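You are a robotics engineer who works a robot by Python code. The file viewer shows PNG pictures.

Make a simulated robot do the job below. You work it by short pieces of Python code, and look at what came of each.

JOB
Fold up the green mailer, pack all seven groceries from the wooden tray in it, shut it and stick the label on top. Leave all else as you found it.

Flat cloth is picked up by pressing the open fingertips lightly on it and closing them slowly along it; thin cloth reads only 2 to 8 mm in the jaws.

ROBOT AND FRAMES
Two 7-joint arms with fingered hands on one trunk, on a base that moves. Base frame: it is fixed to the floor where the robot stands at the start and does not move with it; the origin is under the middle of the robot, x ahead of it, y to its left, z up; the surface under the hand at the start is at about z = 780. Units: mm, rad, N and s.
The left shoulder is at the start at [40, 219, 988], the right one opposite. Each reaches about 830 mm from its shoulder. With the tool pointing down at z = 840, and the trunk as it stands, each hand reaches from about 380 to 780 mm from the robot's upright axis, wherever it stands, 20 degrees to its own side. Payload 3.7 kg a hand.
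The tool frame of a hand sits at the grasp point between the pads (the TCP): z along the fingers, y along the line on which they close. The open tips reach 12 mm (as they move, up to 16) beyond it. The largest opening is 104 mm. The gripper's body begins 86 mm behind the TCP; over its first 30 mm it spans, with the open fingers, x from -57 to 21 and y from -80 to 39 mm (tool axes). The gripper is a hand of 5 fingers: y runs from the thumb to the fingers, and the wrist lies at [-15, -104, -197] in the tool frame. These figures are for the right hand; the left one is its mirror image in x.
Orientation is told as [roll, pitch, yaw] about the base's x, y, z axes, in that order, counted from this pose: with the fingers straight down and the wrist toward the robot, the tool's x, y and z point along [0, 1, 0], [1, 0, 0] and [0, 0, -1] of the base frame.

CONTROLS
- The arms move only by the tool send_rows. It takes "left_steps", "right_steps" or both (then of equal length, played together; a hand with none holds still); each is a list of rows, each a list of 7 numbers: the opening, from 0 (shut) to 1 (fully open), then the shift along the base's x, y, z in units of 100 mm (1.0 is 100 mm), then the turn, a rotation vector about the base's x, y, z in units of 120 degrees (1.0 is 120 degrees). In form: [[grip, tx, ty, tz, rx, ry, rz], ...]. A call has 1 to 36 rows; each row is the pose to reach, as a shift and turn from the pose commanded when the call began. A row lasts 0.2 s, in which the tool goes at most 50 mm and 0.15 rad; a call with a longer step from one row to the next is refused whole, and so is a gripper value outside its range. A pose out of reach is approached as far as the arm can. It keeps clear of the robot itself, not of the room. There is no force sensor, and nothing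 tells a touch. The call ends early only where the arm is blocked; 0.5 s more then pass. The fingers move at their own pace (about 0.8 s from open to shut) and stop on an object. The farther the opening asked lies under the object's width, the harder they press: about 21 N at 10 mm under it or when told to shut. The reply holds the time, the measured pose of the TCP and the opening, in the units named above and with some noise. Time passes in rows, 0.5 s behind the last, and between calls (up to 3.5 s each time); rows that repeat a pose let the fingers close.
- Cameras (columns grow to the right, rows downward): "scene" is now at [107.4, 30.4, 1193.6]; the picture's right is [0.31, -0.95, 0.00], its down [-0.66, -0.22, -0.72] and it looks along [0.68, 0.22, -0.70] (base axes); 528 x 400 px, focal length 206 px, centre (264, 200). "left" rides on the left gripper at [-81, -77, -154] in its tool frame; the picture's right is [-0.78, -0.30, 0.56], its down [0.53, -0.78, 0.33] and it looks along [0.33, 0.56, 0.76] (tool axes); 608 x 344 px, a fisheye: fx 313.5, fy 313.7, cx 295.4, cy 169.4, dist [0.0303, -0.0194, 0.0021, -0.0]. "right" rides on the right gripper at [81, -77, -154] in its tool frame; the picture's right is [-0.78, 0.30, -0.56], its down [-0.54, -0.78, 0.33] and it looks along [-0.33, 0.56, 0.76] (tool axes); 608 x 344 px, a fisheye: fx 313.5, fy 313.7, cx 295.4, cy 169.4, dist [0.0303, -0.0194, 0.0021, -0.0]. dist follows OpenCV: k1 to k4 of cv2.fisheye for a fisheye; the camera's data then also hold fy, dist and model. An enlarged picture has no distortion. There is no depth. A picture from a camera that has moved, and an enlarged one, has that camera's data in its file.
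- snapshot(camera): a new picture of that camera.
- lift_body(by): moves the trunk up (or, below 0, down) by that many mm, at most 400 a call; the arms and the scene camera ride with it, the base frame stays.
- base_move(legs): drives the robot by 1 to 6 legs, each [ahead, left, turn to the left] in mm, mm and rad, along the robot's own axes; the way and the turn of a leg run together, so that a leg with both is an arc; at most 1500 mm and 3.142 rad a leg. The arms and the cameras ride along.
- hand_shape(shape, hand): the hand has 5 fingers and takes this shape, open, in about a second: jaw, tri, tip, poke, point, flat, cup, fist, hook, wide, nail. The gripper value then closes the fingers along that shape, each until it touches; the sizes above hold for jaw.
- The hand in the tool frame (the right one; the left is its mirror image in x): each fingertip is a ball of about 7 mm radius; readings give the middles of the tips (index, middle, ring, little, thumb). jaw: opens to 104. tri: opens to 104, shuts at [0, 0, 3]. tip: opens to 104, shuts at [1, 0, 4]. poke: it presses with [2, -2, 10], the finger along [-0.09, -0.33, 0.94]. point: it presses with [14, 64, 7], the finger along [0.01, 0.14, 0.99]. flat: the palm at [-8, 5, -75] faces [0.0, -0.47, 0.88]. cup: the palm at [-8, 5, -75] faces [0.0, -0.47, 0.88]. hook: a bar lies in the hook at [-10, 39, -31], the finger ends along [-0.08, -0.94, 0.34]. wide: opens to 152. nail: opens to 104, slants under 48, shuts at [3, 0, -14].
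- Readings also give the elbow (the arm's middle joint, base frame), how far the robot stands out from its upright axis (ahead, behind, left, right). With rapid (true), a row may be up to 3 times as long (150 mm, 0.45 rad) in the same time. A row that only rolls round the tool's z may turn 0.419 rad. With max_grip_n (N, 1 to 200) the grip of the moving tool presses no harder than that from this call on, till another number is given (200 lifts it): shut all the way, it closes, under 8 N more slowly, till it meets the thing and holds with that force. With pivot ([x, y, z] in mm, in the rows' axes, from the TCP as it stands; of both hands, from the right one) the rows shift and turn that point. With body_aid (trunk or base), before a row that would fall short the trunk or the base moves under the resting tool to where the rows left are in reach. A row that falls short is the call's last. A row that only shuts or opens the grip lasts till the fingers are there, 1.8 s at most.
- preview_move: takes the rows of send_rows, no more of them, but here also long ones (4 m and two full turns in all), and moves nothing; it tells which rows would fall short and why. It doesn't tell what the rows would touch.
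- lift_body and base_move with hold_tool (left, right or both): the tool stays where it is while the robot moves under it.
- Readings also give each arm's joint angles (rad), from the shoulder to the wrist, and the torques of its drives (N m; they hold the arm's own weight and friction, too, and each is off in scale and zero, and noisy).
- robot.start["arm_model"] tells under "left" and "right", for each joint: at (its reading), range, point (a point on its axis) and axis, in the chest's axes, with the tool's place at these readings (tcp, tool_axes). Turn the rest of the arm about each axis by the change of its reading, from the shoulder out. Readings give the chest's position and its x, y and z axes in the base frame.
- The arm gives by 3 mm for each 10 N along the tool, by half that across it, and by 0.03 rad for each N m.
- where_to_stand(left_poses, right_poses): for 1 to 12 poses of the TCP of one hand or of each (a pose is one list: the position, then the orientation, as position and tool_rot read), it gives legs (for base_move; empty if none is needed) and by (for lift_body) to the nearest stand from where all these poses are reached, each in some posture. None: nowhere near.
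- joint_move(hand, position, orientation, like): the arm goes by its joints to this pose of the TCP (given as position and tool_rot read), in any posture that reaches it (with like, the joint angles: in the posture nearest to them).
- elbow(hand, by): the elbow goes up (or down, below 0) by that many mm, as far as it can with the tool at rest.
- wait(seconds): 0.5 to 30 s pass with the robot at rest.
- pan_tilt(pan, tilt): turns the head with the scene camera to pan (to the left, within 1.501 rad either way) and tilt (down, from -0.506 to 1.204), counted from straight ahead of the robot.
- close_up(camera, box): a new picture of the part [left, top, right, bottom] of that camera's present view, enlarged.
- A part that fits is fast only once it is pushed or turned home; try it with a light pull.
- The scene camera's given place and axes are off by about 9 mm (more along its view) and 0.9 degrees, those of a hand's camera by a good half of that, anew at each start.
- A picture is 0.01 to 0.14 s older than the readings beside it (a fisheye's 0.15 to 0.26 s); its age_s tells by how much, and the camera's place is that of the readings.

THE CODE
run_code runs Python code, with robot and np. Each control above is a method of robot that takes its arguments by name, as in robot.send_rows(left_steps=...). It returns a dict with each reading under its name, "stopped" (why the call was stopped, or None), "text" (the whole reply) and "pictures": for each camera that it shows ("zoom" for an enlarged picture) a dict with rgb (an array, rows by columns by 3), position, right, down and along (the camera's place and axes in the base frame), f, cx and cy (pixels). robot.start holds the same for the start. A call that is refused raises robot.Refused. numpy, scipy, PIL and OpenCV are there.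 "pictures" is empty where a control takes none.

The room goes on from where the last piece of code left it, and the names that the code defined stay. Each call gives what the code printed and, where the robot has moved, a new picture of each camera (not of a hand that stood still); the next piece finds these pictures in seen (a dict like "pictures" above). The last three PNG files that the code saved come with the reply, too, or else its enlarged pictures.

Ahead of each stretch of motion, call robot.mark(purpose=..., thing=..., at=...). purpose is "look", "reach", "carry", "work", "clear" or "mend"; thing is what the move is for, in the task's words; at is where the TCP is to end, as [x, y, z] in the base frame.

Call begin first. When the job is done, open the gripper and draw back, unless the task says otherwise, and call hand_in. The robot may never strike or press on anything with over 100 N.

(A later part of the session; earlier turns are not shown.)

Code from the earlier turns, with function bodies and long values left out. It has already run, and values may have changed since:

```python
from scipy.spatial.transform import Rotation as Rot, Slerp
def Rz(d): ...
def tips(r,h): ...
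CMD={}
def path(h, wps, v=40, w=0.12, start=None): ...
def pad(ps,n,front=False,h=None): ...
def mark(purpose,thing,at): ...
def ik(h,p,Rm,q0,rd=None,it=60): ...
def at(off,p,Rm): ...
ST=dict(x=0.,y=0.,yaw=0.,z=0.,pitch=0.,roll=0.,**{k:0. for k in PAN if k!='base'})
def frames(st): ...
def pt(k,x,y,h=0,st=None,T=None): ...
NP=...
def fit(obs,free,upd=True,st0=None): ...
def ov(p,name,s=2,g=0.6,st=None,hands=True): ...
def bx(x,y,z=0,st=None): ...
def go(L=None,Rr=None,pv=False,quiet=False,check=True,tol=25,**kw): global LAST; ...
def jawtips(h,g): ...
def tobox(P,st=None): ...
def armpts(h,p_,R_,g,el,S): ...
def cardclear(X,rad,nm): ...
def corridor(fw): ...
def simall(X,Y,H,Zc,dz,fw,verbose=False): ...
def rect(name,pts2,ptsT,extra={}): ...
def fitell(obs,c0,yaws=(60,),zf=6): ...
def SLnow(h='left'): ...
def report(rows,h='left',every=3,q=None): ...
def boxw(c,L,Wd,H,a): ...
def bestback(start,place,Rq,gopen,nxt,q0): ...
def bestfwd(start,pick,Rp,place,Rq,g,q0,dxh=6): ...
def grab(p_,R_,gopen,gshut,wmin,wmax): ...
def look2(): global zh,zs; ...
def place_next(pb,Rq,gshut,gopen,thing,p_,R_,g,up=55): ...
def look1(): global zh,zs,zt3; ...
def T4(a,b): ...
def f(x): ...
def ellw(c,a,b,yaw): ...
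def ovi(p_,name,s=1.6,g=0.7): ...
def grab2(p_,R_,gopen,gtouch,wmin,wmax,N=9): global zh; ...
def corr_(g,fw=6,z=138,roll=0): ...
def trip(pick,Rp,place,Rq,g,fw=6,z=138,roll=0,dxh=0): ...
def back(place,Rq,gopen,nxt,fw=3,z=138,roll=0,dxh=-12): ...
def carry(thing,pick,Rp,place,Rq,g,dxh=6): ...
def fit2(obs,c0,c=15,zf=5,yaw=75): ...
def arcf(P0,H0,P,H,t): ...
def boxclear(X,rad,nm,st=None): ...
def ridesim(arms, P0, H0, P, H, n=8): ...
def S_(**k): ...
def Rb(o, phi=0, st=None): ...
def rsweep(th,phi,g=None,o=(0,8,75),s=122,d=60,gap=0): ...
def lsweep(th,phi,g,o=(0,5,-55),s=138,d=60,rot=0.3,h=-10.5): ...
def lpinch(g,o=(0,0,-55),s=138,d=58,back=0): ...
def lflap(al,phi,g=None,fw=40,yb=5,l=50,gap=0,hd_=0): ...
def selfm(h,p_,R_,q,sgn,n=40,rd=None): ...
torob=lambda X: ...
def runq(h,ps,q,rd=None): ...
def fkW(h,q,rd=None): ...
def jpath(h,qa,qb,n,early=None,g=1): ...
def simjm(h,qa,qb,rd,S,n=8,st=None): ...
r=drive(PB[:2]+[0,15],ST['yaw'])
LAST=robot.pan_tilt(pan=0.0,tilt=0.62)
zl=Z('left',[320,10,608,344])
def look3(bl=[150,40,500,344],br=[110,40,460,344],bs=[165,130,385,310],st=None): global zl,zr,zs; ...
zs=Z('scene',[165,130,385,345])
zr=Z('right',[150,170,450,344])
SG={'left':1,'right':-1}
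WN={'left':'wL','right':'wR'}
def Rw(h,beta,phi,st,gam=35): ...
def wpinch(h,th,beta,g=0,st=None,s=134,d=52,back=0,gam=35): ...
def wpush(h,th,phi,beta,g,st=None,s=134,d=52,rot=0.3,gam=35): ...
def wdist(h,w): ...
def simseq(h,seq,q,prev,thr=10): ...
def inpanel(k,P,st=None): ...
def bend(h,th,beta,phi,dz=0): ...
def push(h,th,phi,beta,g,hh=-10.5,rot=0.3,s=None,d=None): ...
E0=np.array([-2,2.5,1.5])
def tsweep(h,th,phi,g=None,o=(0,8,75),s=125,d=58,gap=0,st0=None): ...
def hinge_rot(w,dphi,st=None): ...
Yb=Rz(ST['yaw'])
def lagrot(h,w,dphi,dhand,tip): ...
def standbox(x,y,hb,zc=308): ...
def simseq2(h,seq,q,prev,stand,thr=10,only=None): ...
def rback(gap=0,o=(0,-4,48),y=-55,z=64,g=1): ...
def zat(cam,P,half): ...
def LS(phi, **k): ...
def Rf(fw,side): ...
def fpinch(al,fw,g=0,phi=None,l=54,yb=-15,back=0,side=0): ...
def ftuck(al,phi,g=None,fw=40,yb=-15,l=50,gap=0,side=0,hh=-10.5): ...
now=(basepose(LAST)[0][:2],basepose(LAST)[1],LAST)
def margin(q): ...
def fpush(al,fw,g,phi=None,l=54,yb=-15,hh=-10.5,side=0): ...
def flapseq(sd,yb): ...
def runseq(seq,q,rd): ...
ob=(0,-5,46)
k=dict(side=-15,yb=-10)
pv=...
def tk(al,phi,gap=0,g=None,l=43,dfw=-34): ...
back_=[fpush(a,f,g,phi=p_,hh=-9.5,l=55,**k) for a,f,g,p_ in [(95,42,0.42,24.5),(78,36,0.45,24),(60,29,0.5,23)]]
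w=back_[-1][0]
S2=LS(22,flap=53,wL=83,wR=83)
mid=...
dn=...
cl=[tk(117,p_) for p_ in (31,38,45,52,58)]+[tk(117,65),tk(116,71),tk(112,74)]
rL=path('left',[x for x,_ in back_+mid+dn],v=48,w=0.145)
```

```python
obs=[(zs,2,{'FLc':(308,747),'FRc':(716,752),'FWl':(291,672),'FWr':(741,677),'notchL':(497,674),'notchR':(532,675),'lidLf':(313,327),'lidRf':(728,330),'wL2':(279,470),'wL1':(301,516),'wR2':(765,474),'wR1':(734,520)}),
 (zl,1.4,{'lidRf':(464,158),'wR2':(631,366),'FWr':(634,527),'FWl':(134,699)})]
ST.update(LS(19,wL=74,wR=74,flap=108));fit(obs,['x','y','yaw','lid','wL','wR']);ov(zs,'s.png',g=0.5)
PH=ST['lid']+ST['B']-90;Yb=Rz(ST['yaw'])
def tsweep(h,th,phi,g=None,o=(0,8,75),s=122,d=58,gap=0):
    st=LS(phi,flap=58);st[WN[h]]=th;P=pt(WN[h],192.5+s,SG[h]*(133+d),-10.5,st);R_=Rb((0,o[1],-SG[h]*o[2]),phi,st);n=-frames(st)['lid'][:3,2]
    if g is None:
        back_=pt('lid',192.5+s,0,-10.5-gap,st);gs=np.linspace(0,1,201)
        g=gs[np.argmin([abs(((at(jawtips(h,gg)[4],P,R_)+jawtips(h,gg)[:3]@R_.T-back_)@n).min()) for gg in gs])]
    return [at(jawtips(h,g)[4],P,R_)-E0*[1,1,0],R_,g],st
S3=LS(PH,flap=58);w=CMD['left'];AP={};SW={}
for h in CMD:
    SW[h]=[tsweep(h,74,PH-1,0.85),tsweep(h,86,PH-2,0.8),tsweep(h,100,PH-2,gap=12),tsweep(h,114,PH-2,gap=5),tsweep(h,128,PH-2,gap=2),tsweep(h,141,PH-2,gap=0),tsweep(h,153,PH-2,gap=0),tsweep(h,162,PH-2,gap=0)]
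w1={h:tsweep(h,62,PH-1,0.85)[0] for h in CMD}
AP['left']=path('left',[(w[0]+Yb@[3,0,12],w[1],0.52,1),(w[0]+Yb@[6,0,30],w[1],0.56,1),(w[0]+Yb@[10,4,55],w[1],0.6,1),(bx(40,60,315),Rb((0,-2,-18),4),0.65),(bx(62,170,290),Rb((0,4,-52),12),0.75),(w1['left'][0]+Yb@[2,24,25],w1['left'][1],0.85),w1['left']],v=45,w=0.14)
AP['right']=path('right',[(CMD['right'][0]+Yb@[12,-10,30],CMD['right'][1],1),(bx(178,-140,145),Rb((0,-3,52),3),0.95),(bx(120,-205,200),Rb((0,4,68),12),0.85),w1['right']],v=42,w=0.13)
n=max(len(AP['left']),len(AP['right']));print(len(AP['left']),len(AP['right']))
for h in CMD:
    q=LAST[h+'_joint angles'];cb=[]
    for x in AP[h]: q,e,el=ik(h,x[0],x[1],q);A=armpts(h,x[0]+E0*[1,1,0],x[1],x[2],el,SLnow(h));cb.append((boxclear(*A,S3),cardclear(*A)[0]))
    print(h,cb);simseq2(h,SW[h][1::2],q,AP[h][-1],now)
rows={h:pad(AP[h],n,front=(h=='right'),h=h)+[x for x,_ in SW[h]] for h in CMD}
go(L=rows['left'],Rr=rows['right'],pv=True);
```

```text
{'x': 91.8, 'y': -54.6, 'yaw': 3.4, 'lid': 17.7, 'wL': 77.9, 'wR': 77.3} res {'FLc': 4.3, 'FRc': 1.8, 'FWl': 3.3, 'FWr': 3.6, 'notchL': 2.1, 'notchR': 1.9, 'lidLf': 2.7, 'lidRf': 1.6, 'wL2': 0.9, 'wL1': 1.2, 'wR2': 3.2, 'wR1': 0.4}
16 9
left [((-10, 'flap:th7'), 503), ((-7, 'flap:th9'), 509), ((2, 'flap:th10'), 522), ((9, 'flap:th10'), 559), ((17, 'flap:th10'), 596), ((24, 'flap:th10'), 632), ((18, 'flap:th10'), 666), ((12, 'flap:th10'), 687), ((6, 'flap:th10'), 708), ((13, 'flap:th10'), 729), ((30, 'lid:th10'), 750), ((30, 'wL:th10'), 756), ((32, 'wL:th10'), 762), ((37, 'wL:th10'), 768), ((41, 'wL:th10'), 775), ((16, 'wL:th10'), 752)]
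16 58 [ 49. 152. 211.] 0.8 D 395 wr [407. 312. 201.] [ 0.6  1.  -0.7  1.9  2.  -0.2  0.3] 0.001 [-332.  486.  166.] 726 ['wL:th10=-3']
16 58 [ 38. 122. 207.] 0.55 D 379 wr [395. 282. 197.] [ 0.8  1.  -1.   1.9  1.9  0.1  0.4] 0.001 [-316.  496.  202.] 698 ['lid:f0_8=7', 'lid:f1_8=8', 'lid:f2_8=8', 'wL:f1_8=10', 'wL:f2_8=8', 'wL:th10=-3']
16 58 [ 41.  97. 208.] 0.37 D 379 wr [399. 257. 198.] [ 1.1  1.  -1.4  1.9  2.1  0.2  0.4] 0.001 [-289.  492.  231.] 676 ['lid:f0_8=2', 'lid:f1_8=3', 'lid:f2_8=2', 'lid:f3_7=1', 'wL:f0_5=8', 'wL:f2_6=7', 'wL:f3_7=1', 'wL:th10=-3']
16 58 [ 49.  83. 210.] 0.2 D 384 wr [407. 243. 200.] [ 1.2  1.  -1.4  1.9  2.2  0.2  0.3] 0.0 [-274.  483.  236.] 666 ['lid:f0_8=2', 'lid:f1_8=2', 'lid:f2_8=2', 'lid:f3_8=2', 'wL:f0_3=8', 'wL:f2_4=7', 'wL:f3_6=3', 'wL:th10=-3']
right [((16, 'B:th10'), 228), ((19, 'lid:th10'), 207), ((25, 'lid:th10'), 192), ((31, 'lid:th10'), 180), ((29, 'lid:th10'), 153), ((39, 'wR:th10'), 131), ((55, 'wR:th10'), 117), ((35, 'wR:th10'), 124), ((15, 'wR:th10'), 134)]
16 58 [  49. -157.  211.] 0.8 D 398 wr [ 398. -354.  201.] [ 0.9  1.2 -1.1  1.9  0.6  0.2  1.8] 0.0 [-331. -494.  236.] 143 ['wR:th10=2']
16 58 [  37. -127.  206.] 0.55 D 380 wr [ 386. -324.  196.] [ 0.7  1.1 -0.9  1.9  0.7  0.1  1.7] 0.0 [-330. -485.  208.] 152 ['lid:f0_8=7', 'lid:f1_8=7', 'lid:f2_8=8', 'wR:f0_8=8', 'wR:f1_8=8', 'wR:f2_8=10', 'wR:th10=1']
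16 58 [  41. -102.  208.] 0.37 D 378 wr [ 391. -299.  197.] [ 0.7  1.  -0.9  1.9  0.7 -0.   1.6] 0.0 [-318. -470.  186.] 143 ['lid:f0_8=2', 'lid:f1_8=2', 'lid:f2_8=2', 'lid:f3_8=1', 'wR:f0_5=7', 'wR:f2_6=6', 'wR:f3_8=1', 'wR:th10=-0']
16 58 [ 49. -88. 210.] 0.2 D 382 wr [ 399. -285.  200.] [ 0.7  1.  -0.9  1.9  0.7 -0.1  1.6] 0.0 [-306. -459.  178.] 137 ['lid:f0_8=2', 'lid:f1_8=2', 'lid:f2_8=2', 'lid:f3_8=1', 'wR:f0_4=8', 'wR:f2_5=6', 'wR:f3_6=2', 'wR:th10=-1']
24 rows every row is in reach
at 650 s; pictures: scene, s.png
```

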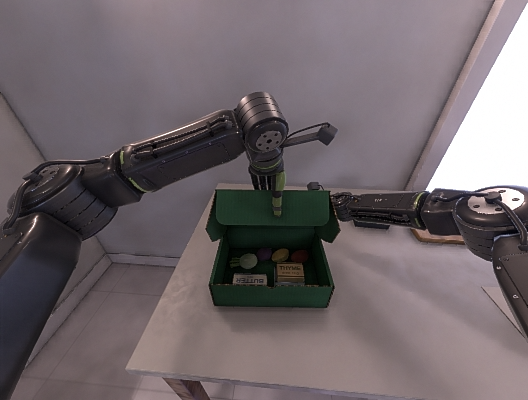

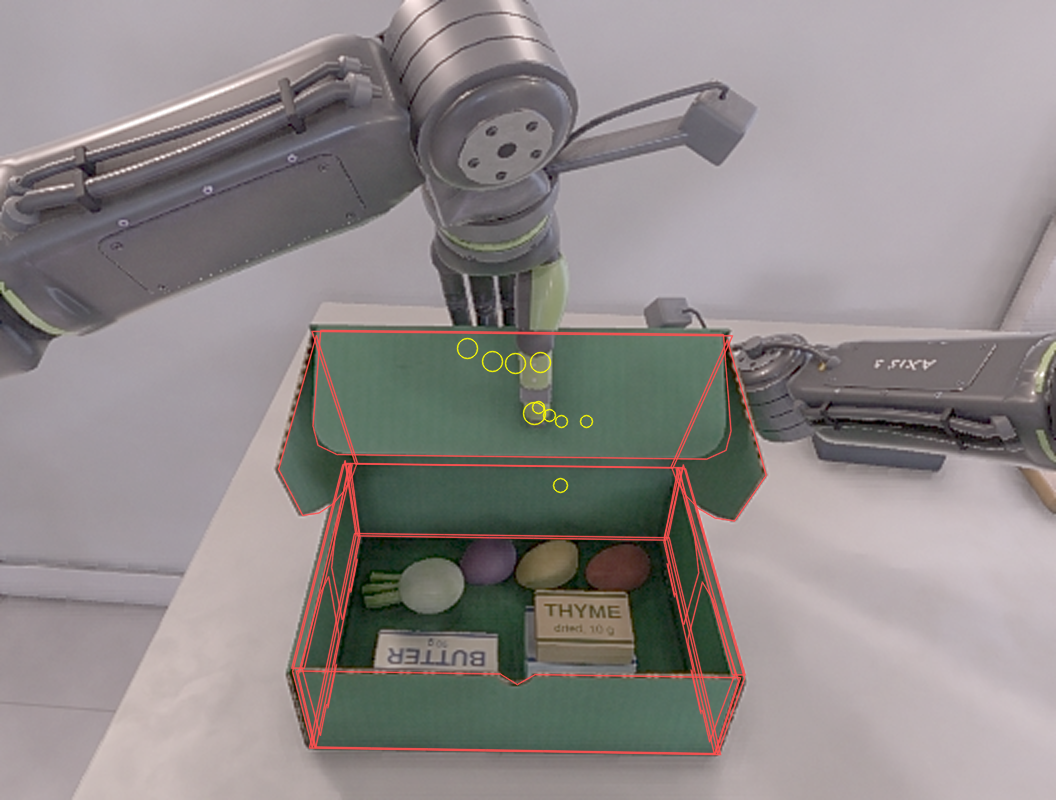

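```python
AP['left']=path('left',[(w[0]+Yb@[3,0,12],w[1],0.52,1),(w[0]+Yb@[6,0,30],w[1],0.56,1),(w[0]+Yb@[10,4,58],w[1],0.6,1),(bx(42,60,328),Rb((0,-2,-18),4),0.65),(bx(64,180,303),Rb((0,4,-52),12),0.75),(w1['left'][0]+Yb@[2,22,25],w1['left'][1],0.85),w1['left']],v=46,w=0.144)
n=len(AP['left'])
for h in CMD: SW[h][-2:]=[tsweep(h,151,PH-2,gap=0),tsweep(h,158,PH-2,gap=0)]
AP['right']=[list(CMD['right'])]*3+path('right',[(CMD['right'][0]+Yb@[12,-10,30],CMD['right'][1],1,2),(bx(178,-140,145),Rb((0,-3,52),3),0.95,4),(bx(120,-205,200),Rb((0,4,68),12),0.85,4),(*w1['right'],n-13)])
print(n,len(AP['right']))
rows={h:AP[h]+[x for x,_ in SW[h]] for h in CMD}
mark('mend','wings of the lid',rows['left'][-1][0])
go(L=rows['left'],Rr=rows['right'],max_grip_n=9)
ST.update(LS(PH-2,wL=158,wR=158,flap=58));look3(bs=[165,130,385,310])
```

```text
15 15
t 655.5 stopped None
 left p [133.5  35.5 208.2] err [-0.8  2.  -1.2] yfr [-46.4  60.2 -66.5] w 49.7 jaw q [1.14, 0.98, -1.4, 1.93, 2.16, 0.23, 0.28] elb [-217.  415.  231.]
 right p [ 142.1 -138.2  207.9] err [-2.6  4.  -1.5] yfr [53.9 60.6 66.4] w 41.1 jaw q [0.71, 0.99, -0.85, 1.94, 0.75, -0.06, 1.56] elb [-192. -533.  176.]
at 657 s; pictures: scene, right, left, l.png, r.png, s.png
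```

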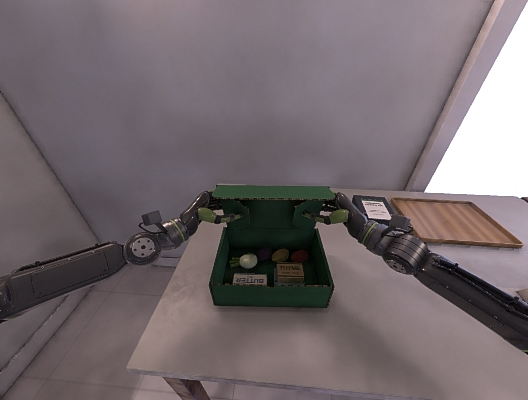

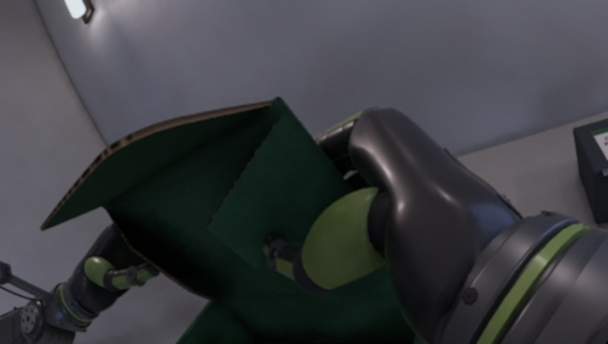

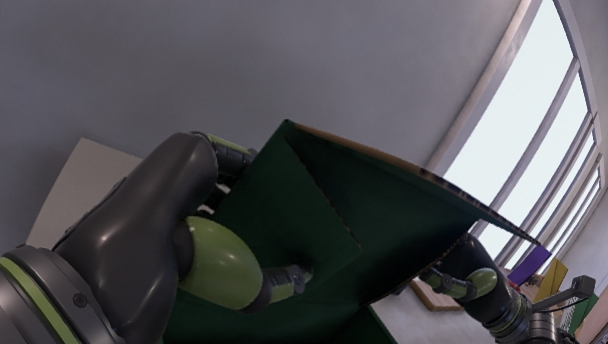

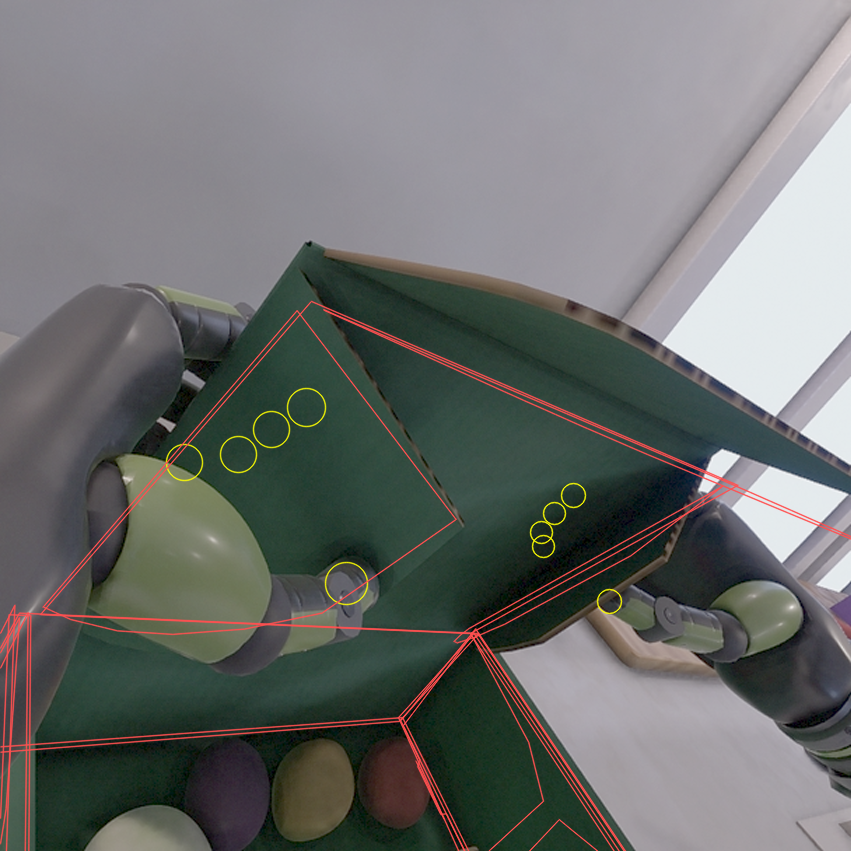

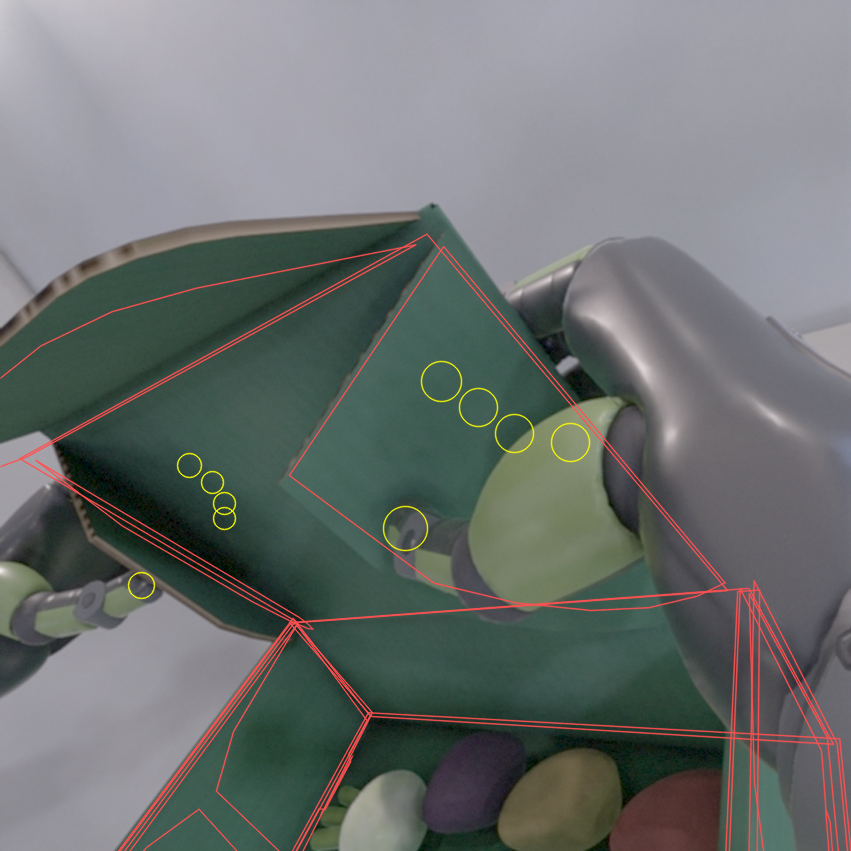

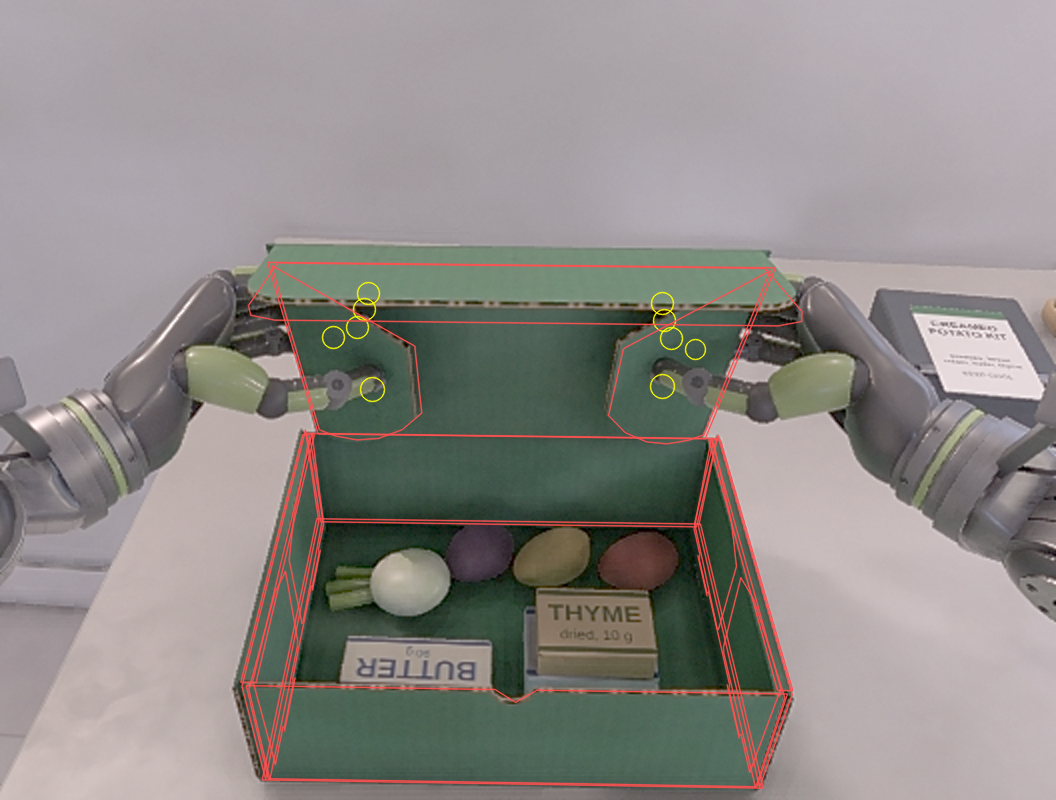

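```python
obs=[(zs,2,{'FLc':(260,778),'FRc':(760,787),'FWl':(240,683),'FWr':(786,692),'notchL':(493,688),'notchR':(538,689),'lidLf':(268,248),'lidRf':(769,254)}),
 (zl,1.4,{'lidLf':(310,250),'wL2':(463,526),'wR2':(667,560),'wR1':(540,640)}),(zr,1.4,{'lidRf':(432,211),'wR2':(281,483),'wL2':(92,538),'wL1':(222,627)})]
fit(obs,['x','y','yaw','lid','wL','wR'])
r=robot.snapshot(camera='scene');print(r['time'],r['left_grip_width'],r['right_grip_width'])
for h in CMD: print((inpanel('lid',tips(r,h))-[192.5,SG[h]*133,1.5]).round(1).tolist())
ov(zl,'l.png',s=1.4,g=0.5)
```

```text
{'x': 91.7, 'y': -53.6, 'yaw': 3.3, 'lid': 11.6, 'wL': 143.9, 'wR': 144.7} res {'FLc': 3.6, 'FRc': 2.9, 'FWl': 2.6, 'FWr': 1.2, 'notchL': 0.7, 'notchR': 1.9, 'lidLf': 5.4, 'lidRf': 2.0, 'wL2': 1.3, 'wR2': 2.6, 'wR1': 6.8, 'wL1': 1.0}
Traceback (most recent call last):
  File "code330", line 4, in <module>
    r=robot.snapshot(camera='scene');print(r['time'],r['left_grip_width'],r['right_grip_width'])
                                           ~^^^^^^^^
KeyError: 'time'
at 658 s; pictures: none, as the robot has not moved
```

```python
rows={h:[[CMD[h][0],CMD[h][1],0.2]]*3 for h in CMD}
go(L=rows['left'],Rr=rows['right'],max_grip_n=18)
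ST.update(wL=158,wR=158,lid=13.5);look3(bs=[165,130,385,310])
```

```text
t 658.6 stopped None
 left p [133.2  36.9 208.8] err [-1.2  3.4 -0.6] yfr [-46.4  60.2 -66.6] w 20.5 jaw q [1.13, 0.98, -1.4, 1.93, 2.16, 0.23, 0.28] elb [-217.  415.  231.]
 right p [ 143.1 -139.4  208.1] err [-1.5  2.7 -1.3] yfr [53.9 60.6 66.4] w 20.4 jaw q [0.7, 0.98, -0.85, 1.94, 0.74, -0.06, 1.56] elb [-193. -530.  174.]
at 659 s; pictures: scene, right, left, l.png, r.png, s.png
```

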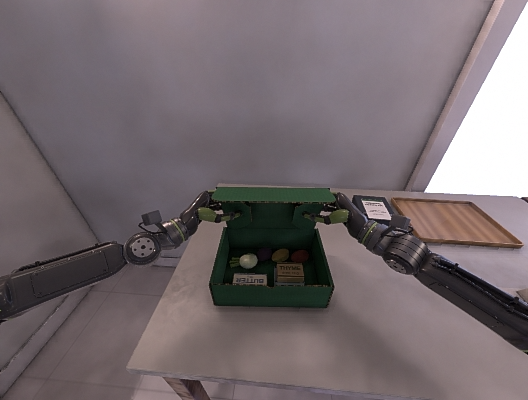

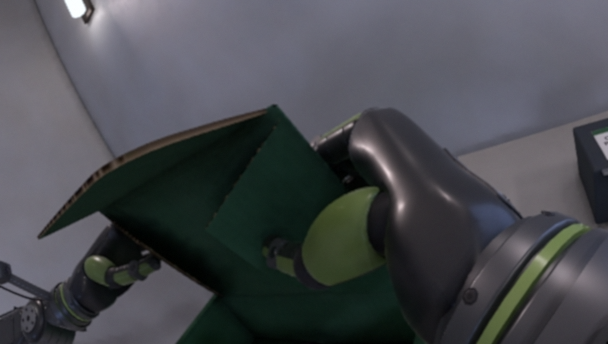

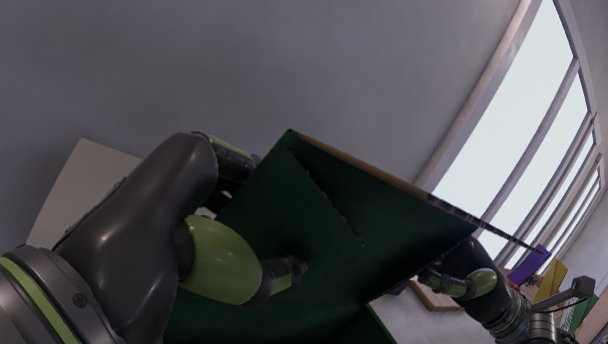

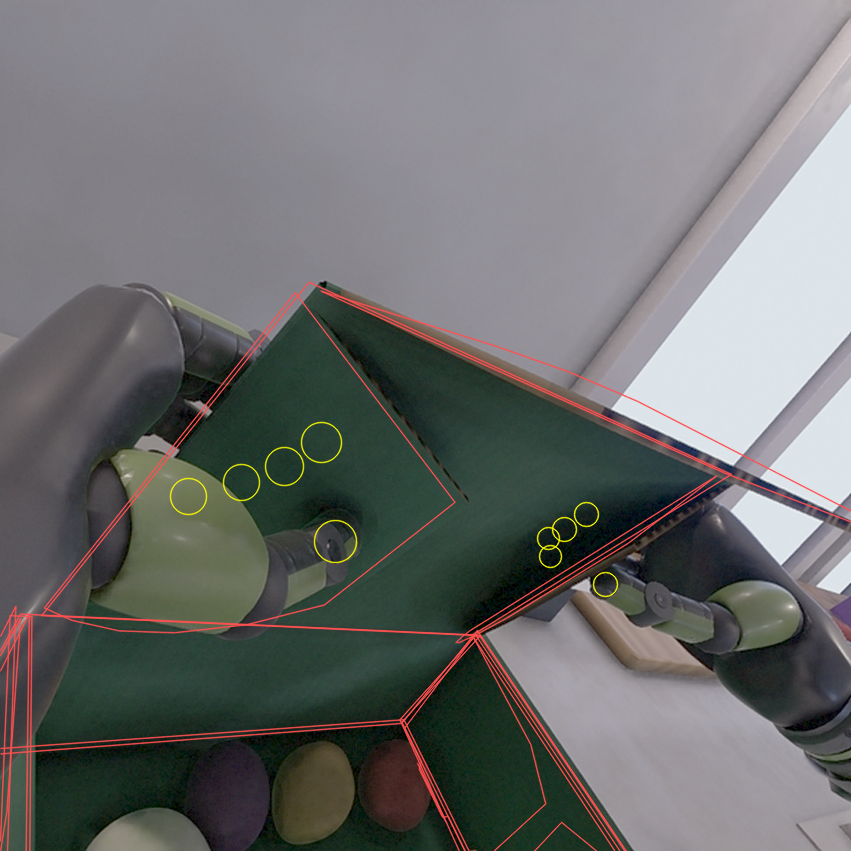

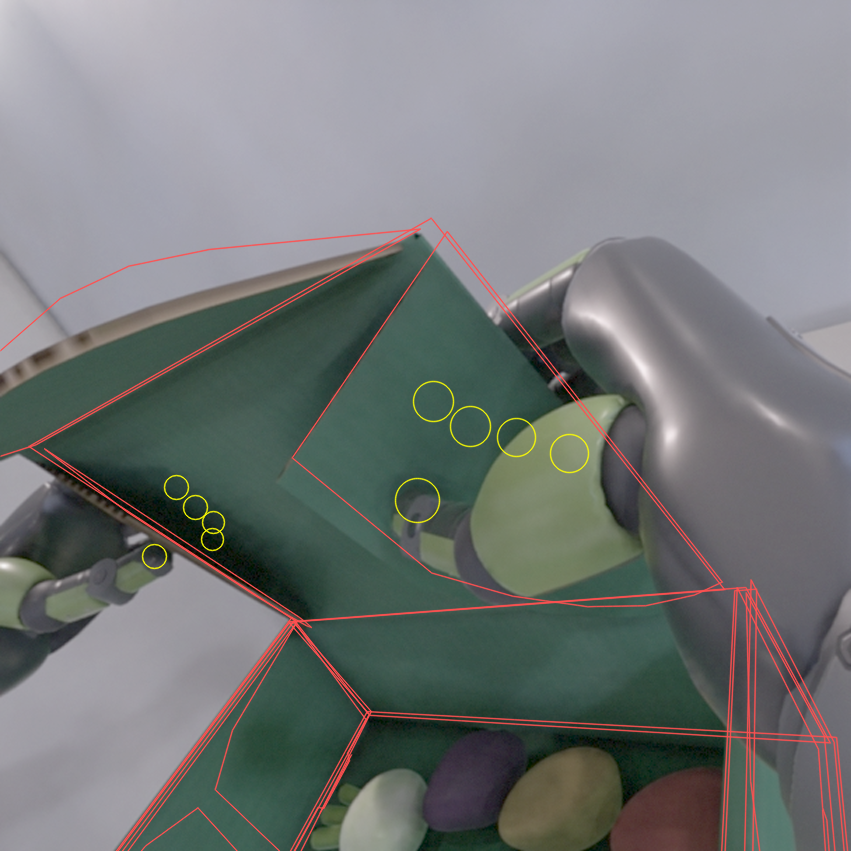

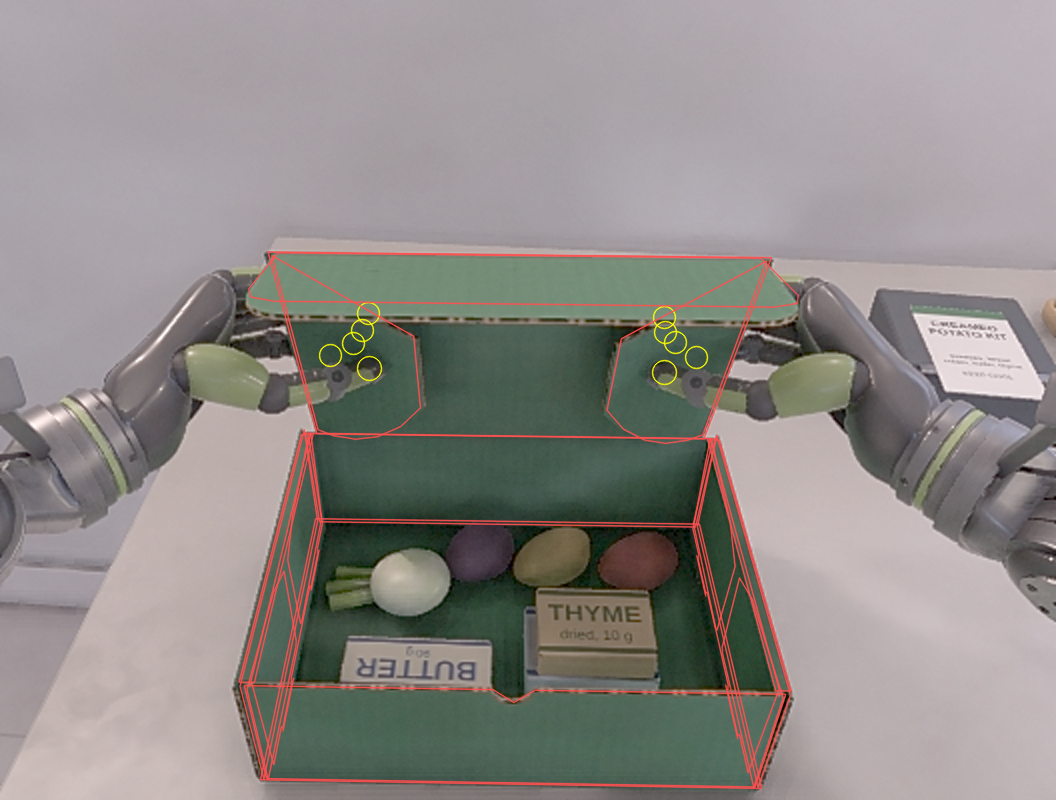

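```python
ST['flap']=66
rows={h:[list(CMD[h])]*3+[tsweep(h,145,PH-2,gap=2)[0],tsweep(h,128,PH-2,gap=5)[0],tsweep(h,110,PH-2,gap=9)[0],tsweep(h,92,PH-2,0.75)[0],tsweep(h,70,PH-2,0.8)[0]] for h in CMD}
mark('clear','wings of the lid',rows['left'][-1][0])
go(L=rows['left'],Rr=rows['right'],max_grip_n=18)
ST.update(LS(21,wL=92,wR=92));look3(bs=[165,130,385,310])
```

```text
t 661.2 stopped None
 left p [132.5 121.9 213.5] err [-3.8  4.8  0.7] yfr [-46.2  59.9 -66.7] w 85.1 jaw q [0.53, 0.92, -0.52, 1.84, 1.96, -0.28, 0.3] elb [-276.  403.  148.]
 right p [ 152.1 -219.4  212.5] err [-3.7  3.4 -0. ] yfr [53.9 60.6 66.4] w 82.1 jaw q [1.01, 1.23, -1.24, 1.84, 0.69, 0.25, 1.8] elb [-213. -569.  248.]
at 661 s; pictures: scene, right, left, l.png, r.png, s.png
```

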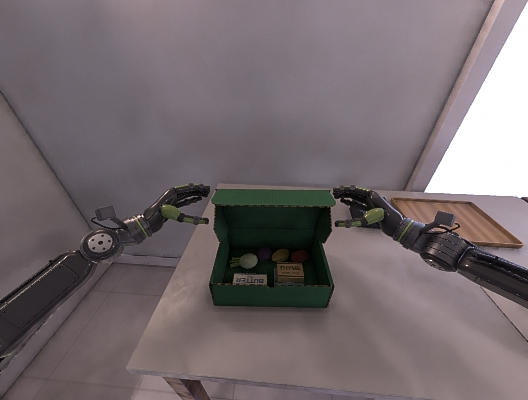

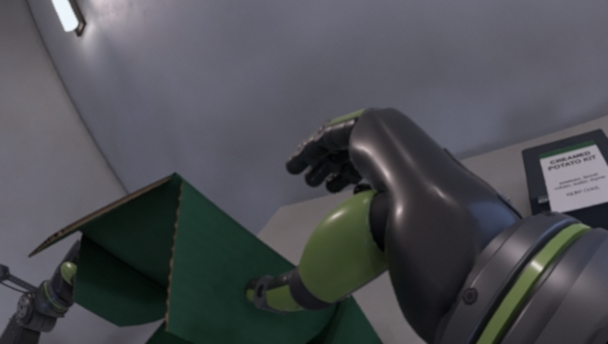

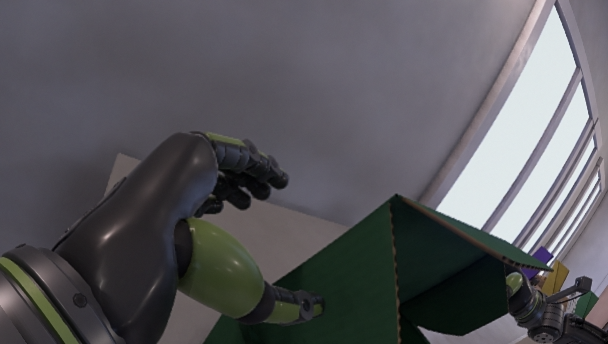

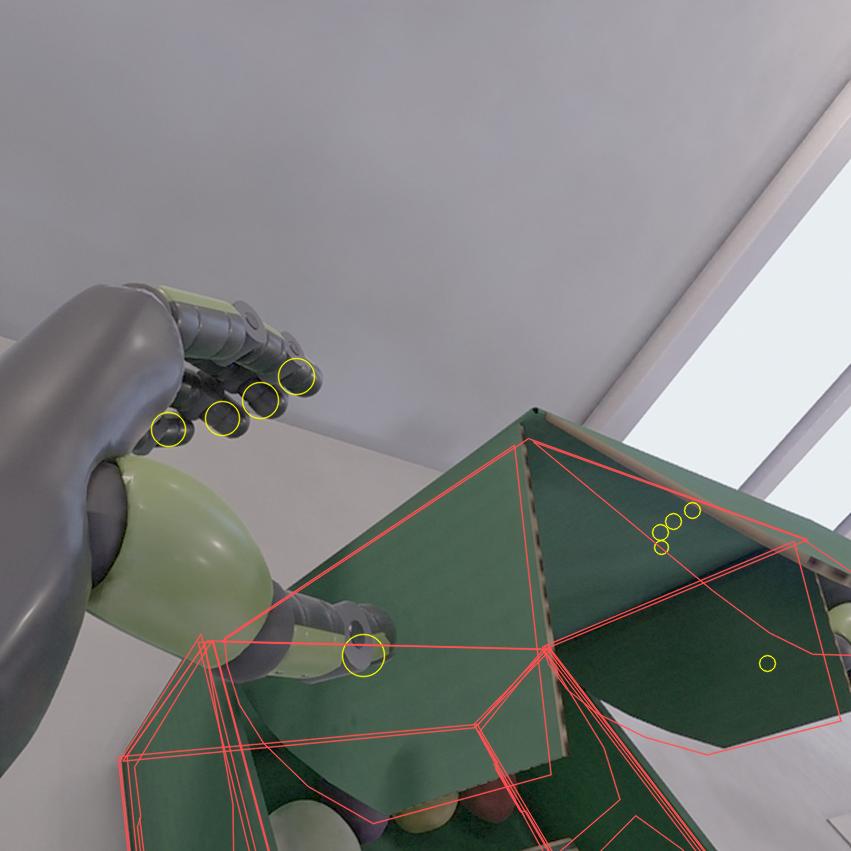

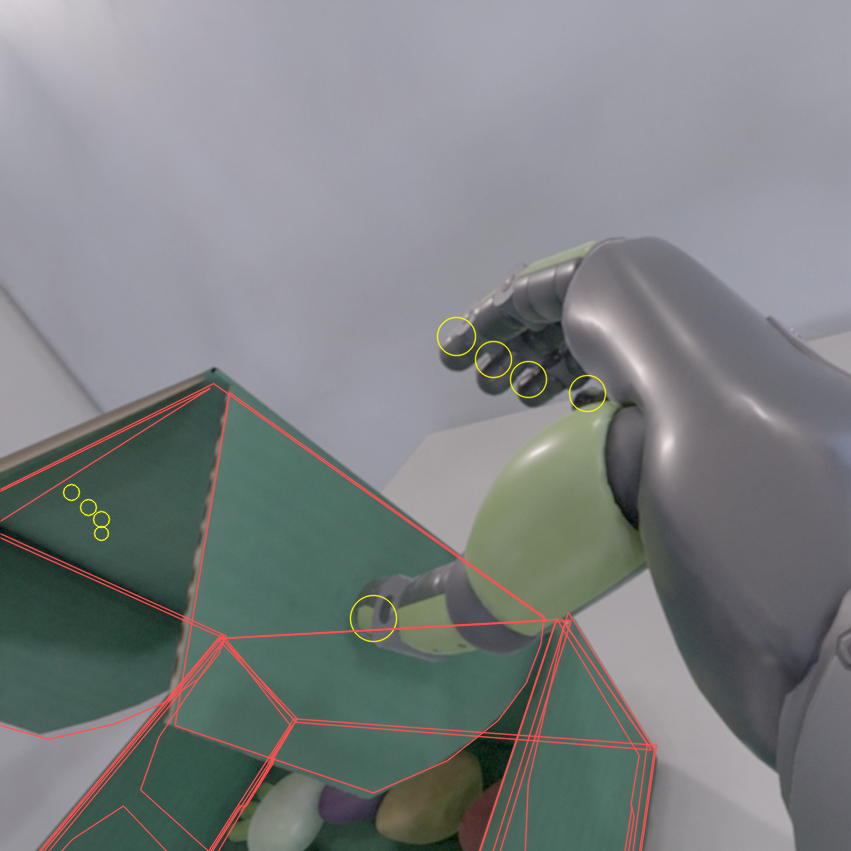

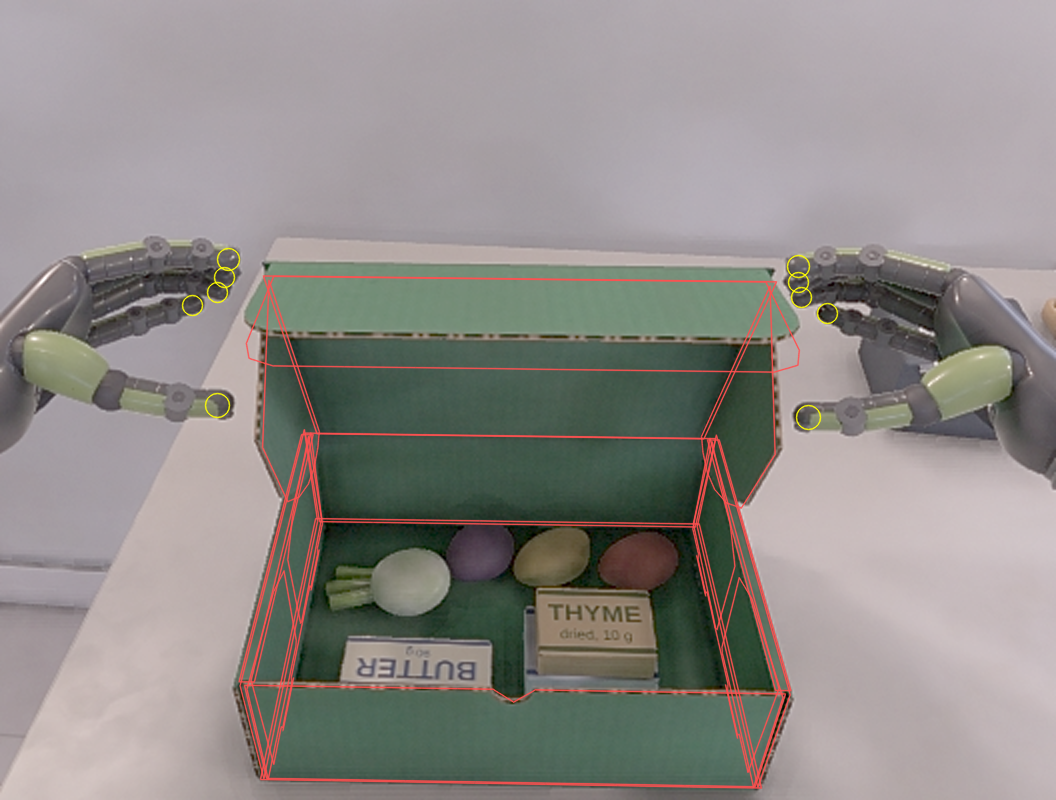

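```python
NP['flapL2']=('flap',457.5,112);NP['flapR2']=('flap',457.5,-112)
obs=[(zs,2,{'FLc':(260,778),'FRc':(760,787),'FWl':(240,683),'FWr':(786,692),'notchL':(493,688),'notchR':(538,689),'lidLf':(265,266),'lidRf':(772,273),'wL2':(260,442),'wR2':(778,450),'wL1':(284,500),'wR1':(746,506),'flapL2':(272,335),'flapR2':(772,341)}),
 (zl,1.4,{'lidLf':(535,414),'wL2':(568,756),'wR1':(724,748)}),(zr,1.4,{'lidRf':(213,374),'wR2':(169,725),'wR1':(370,792),'wL1':(43,733)})]
fit(obs,['x','y','yaw','lid','wL','wR','flap']);PH=ST['lid']+ST['B']-90;Yb=Rz(ST['yaw']);S3=dict(ST)
dn=[(tk(40,PH,g=0.58,dfw=-26)[0],S3),tk(58,PH,g=0.57,dfw=-31),tk(74,PH+1,gap=10),tk(91,PH+2,gap=6),tk(106,PH+4,gap=2),tk(116,PH+7)]
cl=[tk(118,p_) for p_ in (33,40,47,53,58)]
wb=rback(-1,o=ob,y=-45,z=60)
AP['left']=path('left',[(CMD['left'][0]+Yb@[10,20,45],Rb((0,6,-66),16),0.78),(bx(62,175,305),Rb((0,4,-50),12),0.72),(bx(42,65,328),Rb((0,-1,-18),4),0.62),(dn[0][0][0]+[0,8,8],dn[0][0][1],0.58),dn[0][0]],v=46,w=0.144)
AP['right']=path('right',[(bx(120,-195,200),Rb((0,4,66),12),0.9),(bx(182,-135,145),wb[1],1),(wb[0]+[14,-12,25],wb[1],1),(wb[0]+[8,0,0],wb[1],1),(*wb,2)],v=42,w=0.13)
for h in CMD:
    q=LAST[h+'_joint angles'];cb=[]
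    for x in AP[h]: q,e,el=ik(h,x[0],x[1],q);A=armpts(h,x[0]+E0*[1,1,0],x[1],x[2],el,SLnow(h));cb.append(boxclear(*A,S3))
    print(h,len(cb),cb,q.round(1))
rL=AP['left']+path('left',[x for x,_ in dn[1:]+cl],start=AP['left'][-1],v=48,w=0.145)
go(L=rL+path('left',[tk(118,65)[0],tk(117,71)[0],tk(112,74)[0]],start=rL[-1],v=48,w=0.145),Rr=AP['right'],pv=True);
```

```text
{'x': 90.5, 'y': -53.7, 'yaw': 3.0, 'lid': 17.0, 'wL': 91.2, 'wR': 90.6, 'flap': 59.0} res {'FLc': 3.0, 'FRc': 4.0, 'FWl': 2.2, 'FWr': 3.0, 'notchL': 1.8, 'notchR': 2.8, 'lidLf': 5.5, 'lidRf': 1.1, 'wL2': 6.1, 'wR2': 4.1, 'wL1': 1.7, 'wR1': 0.8, 'flapL2': 0.8, 'flapR2': 2.3}
left 13 [(31, 'wL:th10'), (42, 'wL:th10'), (39, 'wL:th10'), (38, 'lid:th10'), (40, 'lid:th10'), (25, 'flap:th10'), (20, 'flap:th10'), (25, 'flap:th10'), (31, 'flap:th10'), (36, 'flap:th10'), (29, 'flap:th10'), (21, 'flap:th10'), (13, 'flap:th10')] [ 1.8  0.2 -1.3  1.4  1.3 -1.7  1.2]
right 12 [(32, 'wR:th10'), (45, 'wR:th10'), (34, 'wR:th10'), (27, 'lid:th10'), (26, 'lid:th10'), (33, 'lid:th10'), (26, 'lid:th10'), (19, 'lid:th10'), (16, 'B:th10'), (9, 'B:th10'), (5, 'B:th10'), (1, 'B:th10')] [ 1.7  0.4 -2.3  1.1  0.1  0.3  2.8]
26 rows every row is in reach
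at 661 s; pictures: scene
```

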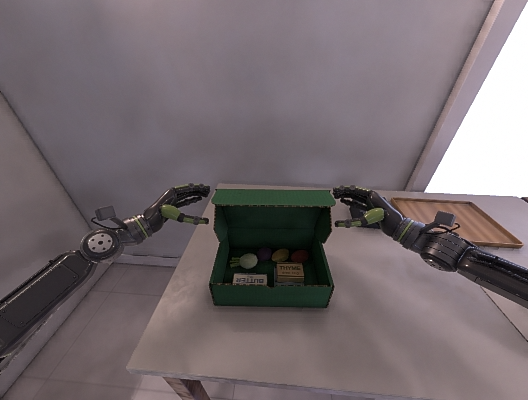

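```python
seqs=dn[1:5]+[tk(a,p_) for a,p_ in ((109,PH+8),(111,34),(113,41),(115,48),(117,54),(118,58))]
mark('reach','front flap of the lid',AP['left'][-1][0])
rL2=path('left',[x for x,_ in seqs],start=AP['left'][-1],v=48,w=0.145)
go(L=AP['left'],Rr=AP['right'],max_grip_n=15,quiet=True)
mark('work','lid',rL2[-1][0]);go(L=rL2,max_grip_n=15)
ST.update(LS(56,flap=110));look3(bs=[165,150,385,330],br=[130,120,430,344],bl=[200,100,560,344])
```

```text
t 666.8 stopped None
 left p [ 42.7 -68.7 167. ] err [-3.6  1.8  0. ] yfr [ 0.9 24.  -4.6] w 51.7 jaw q [1.6, 0.27, -1.61, 2.22, 0.53, -1.79, 1.84] elb [-66. 237. 318.]
at 667 s; pictures: scene, right, left, l.png, r.png, s.png
```

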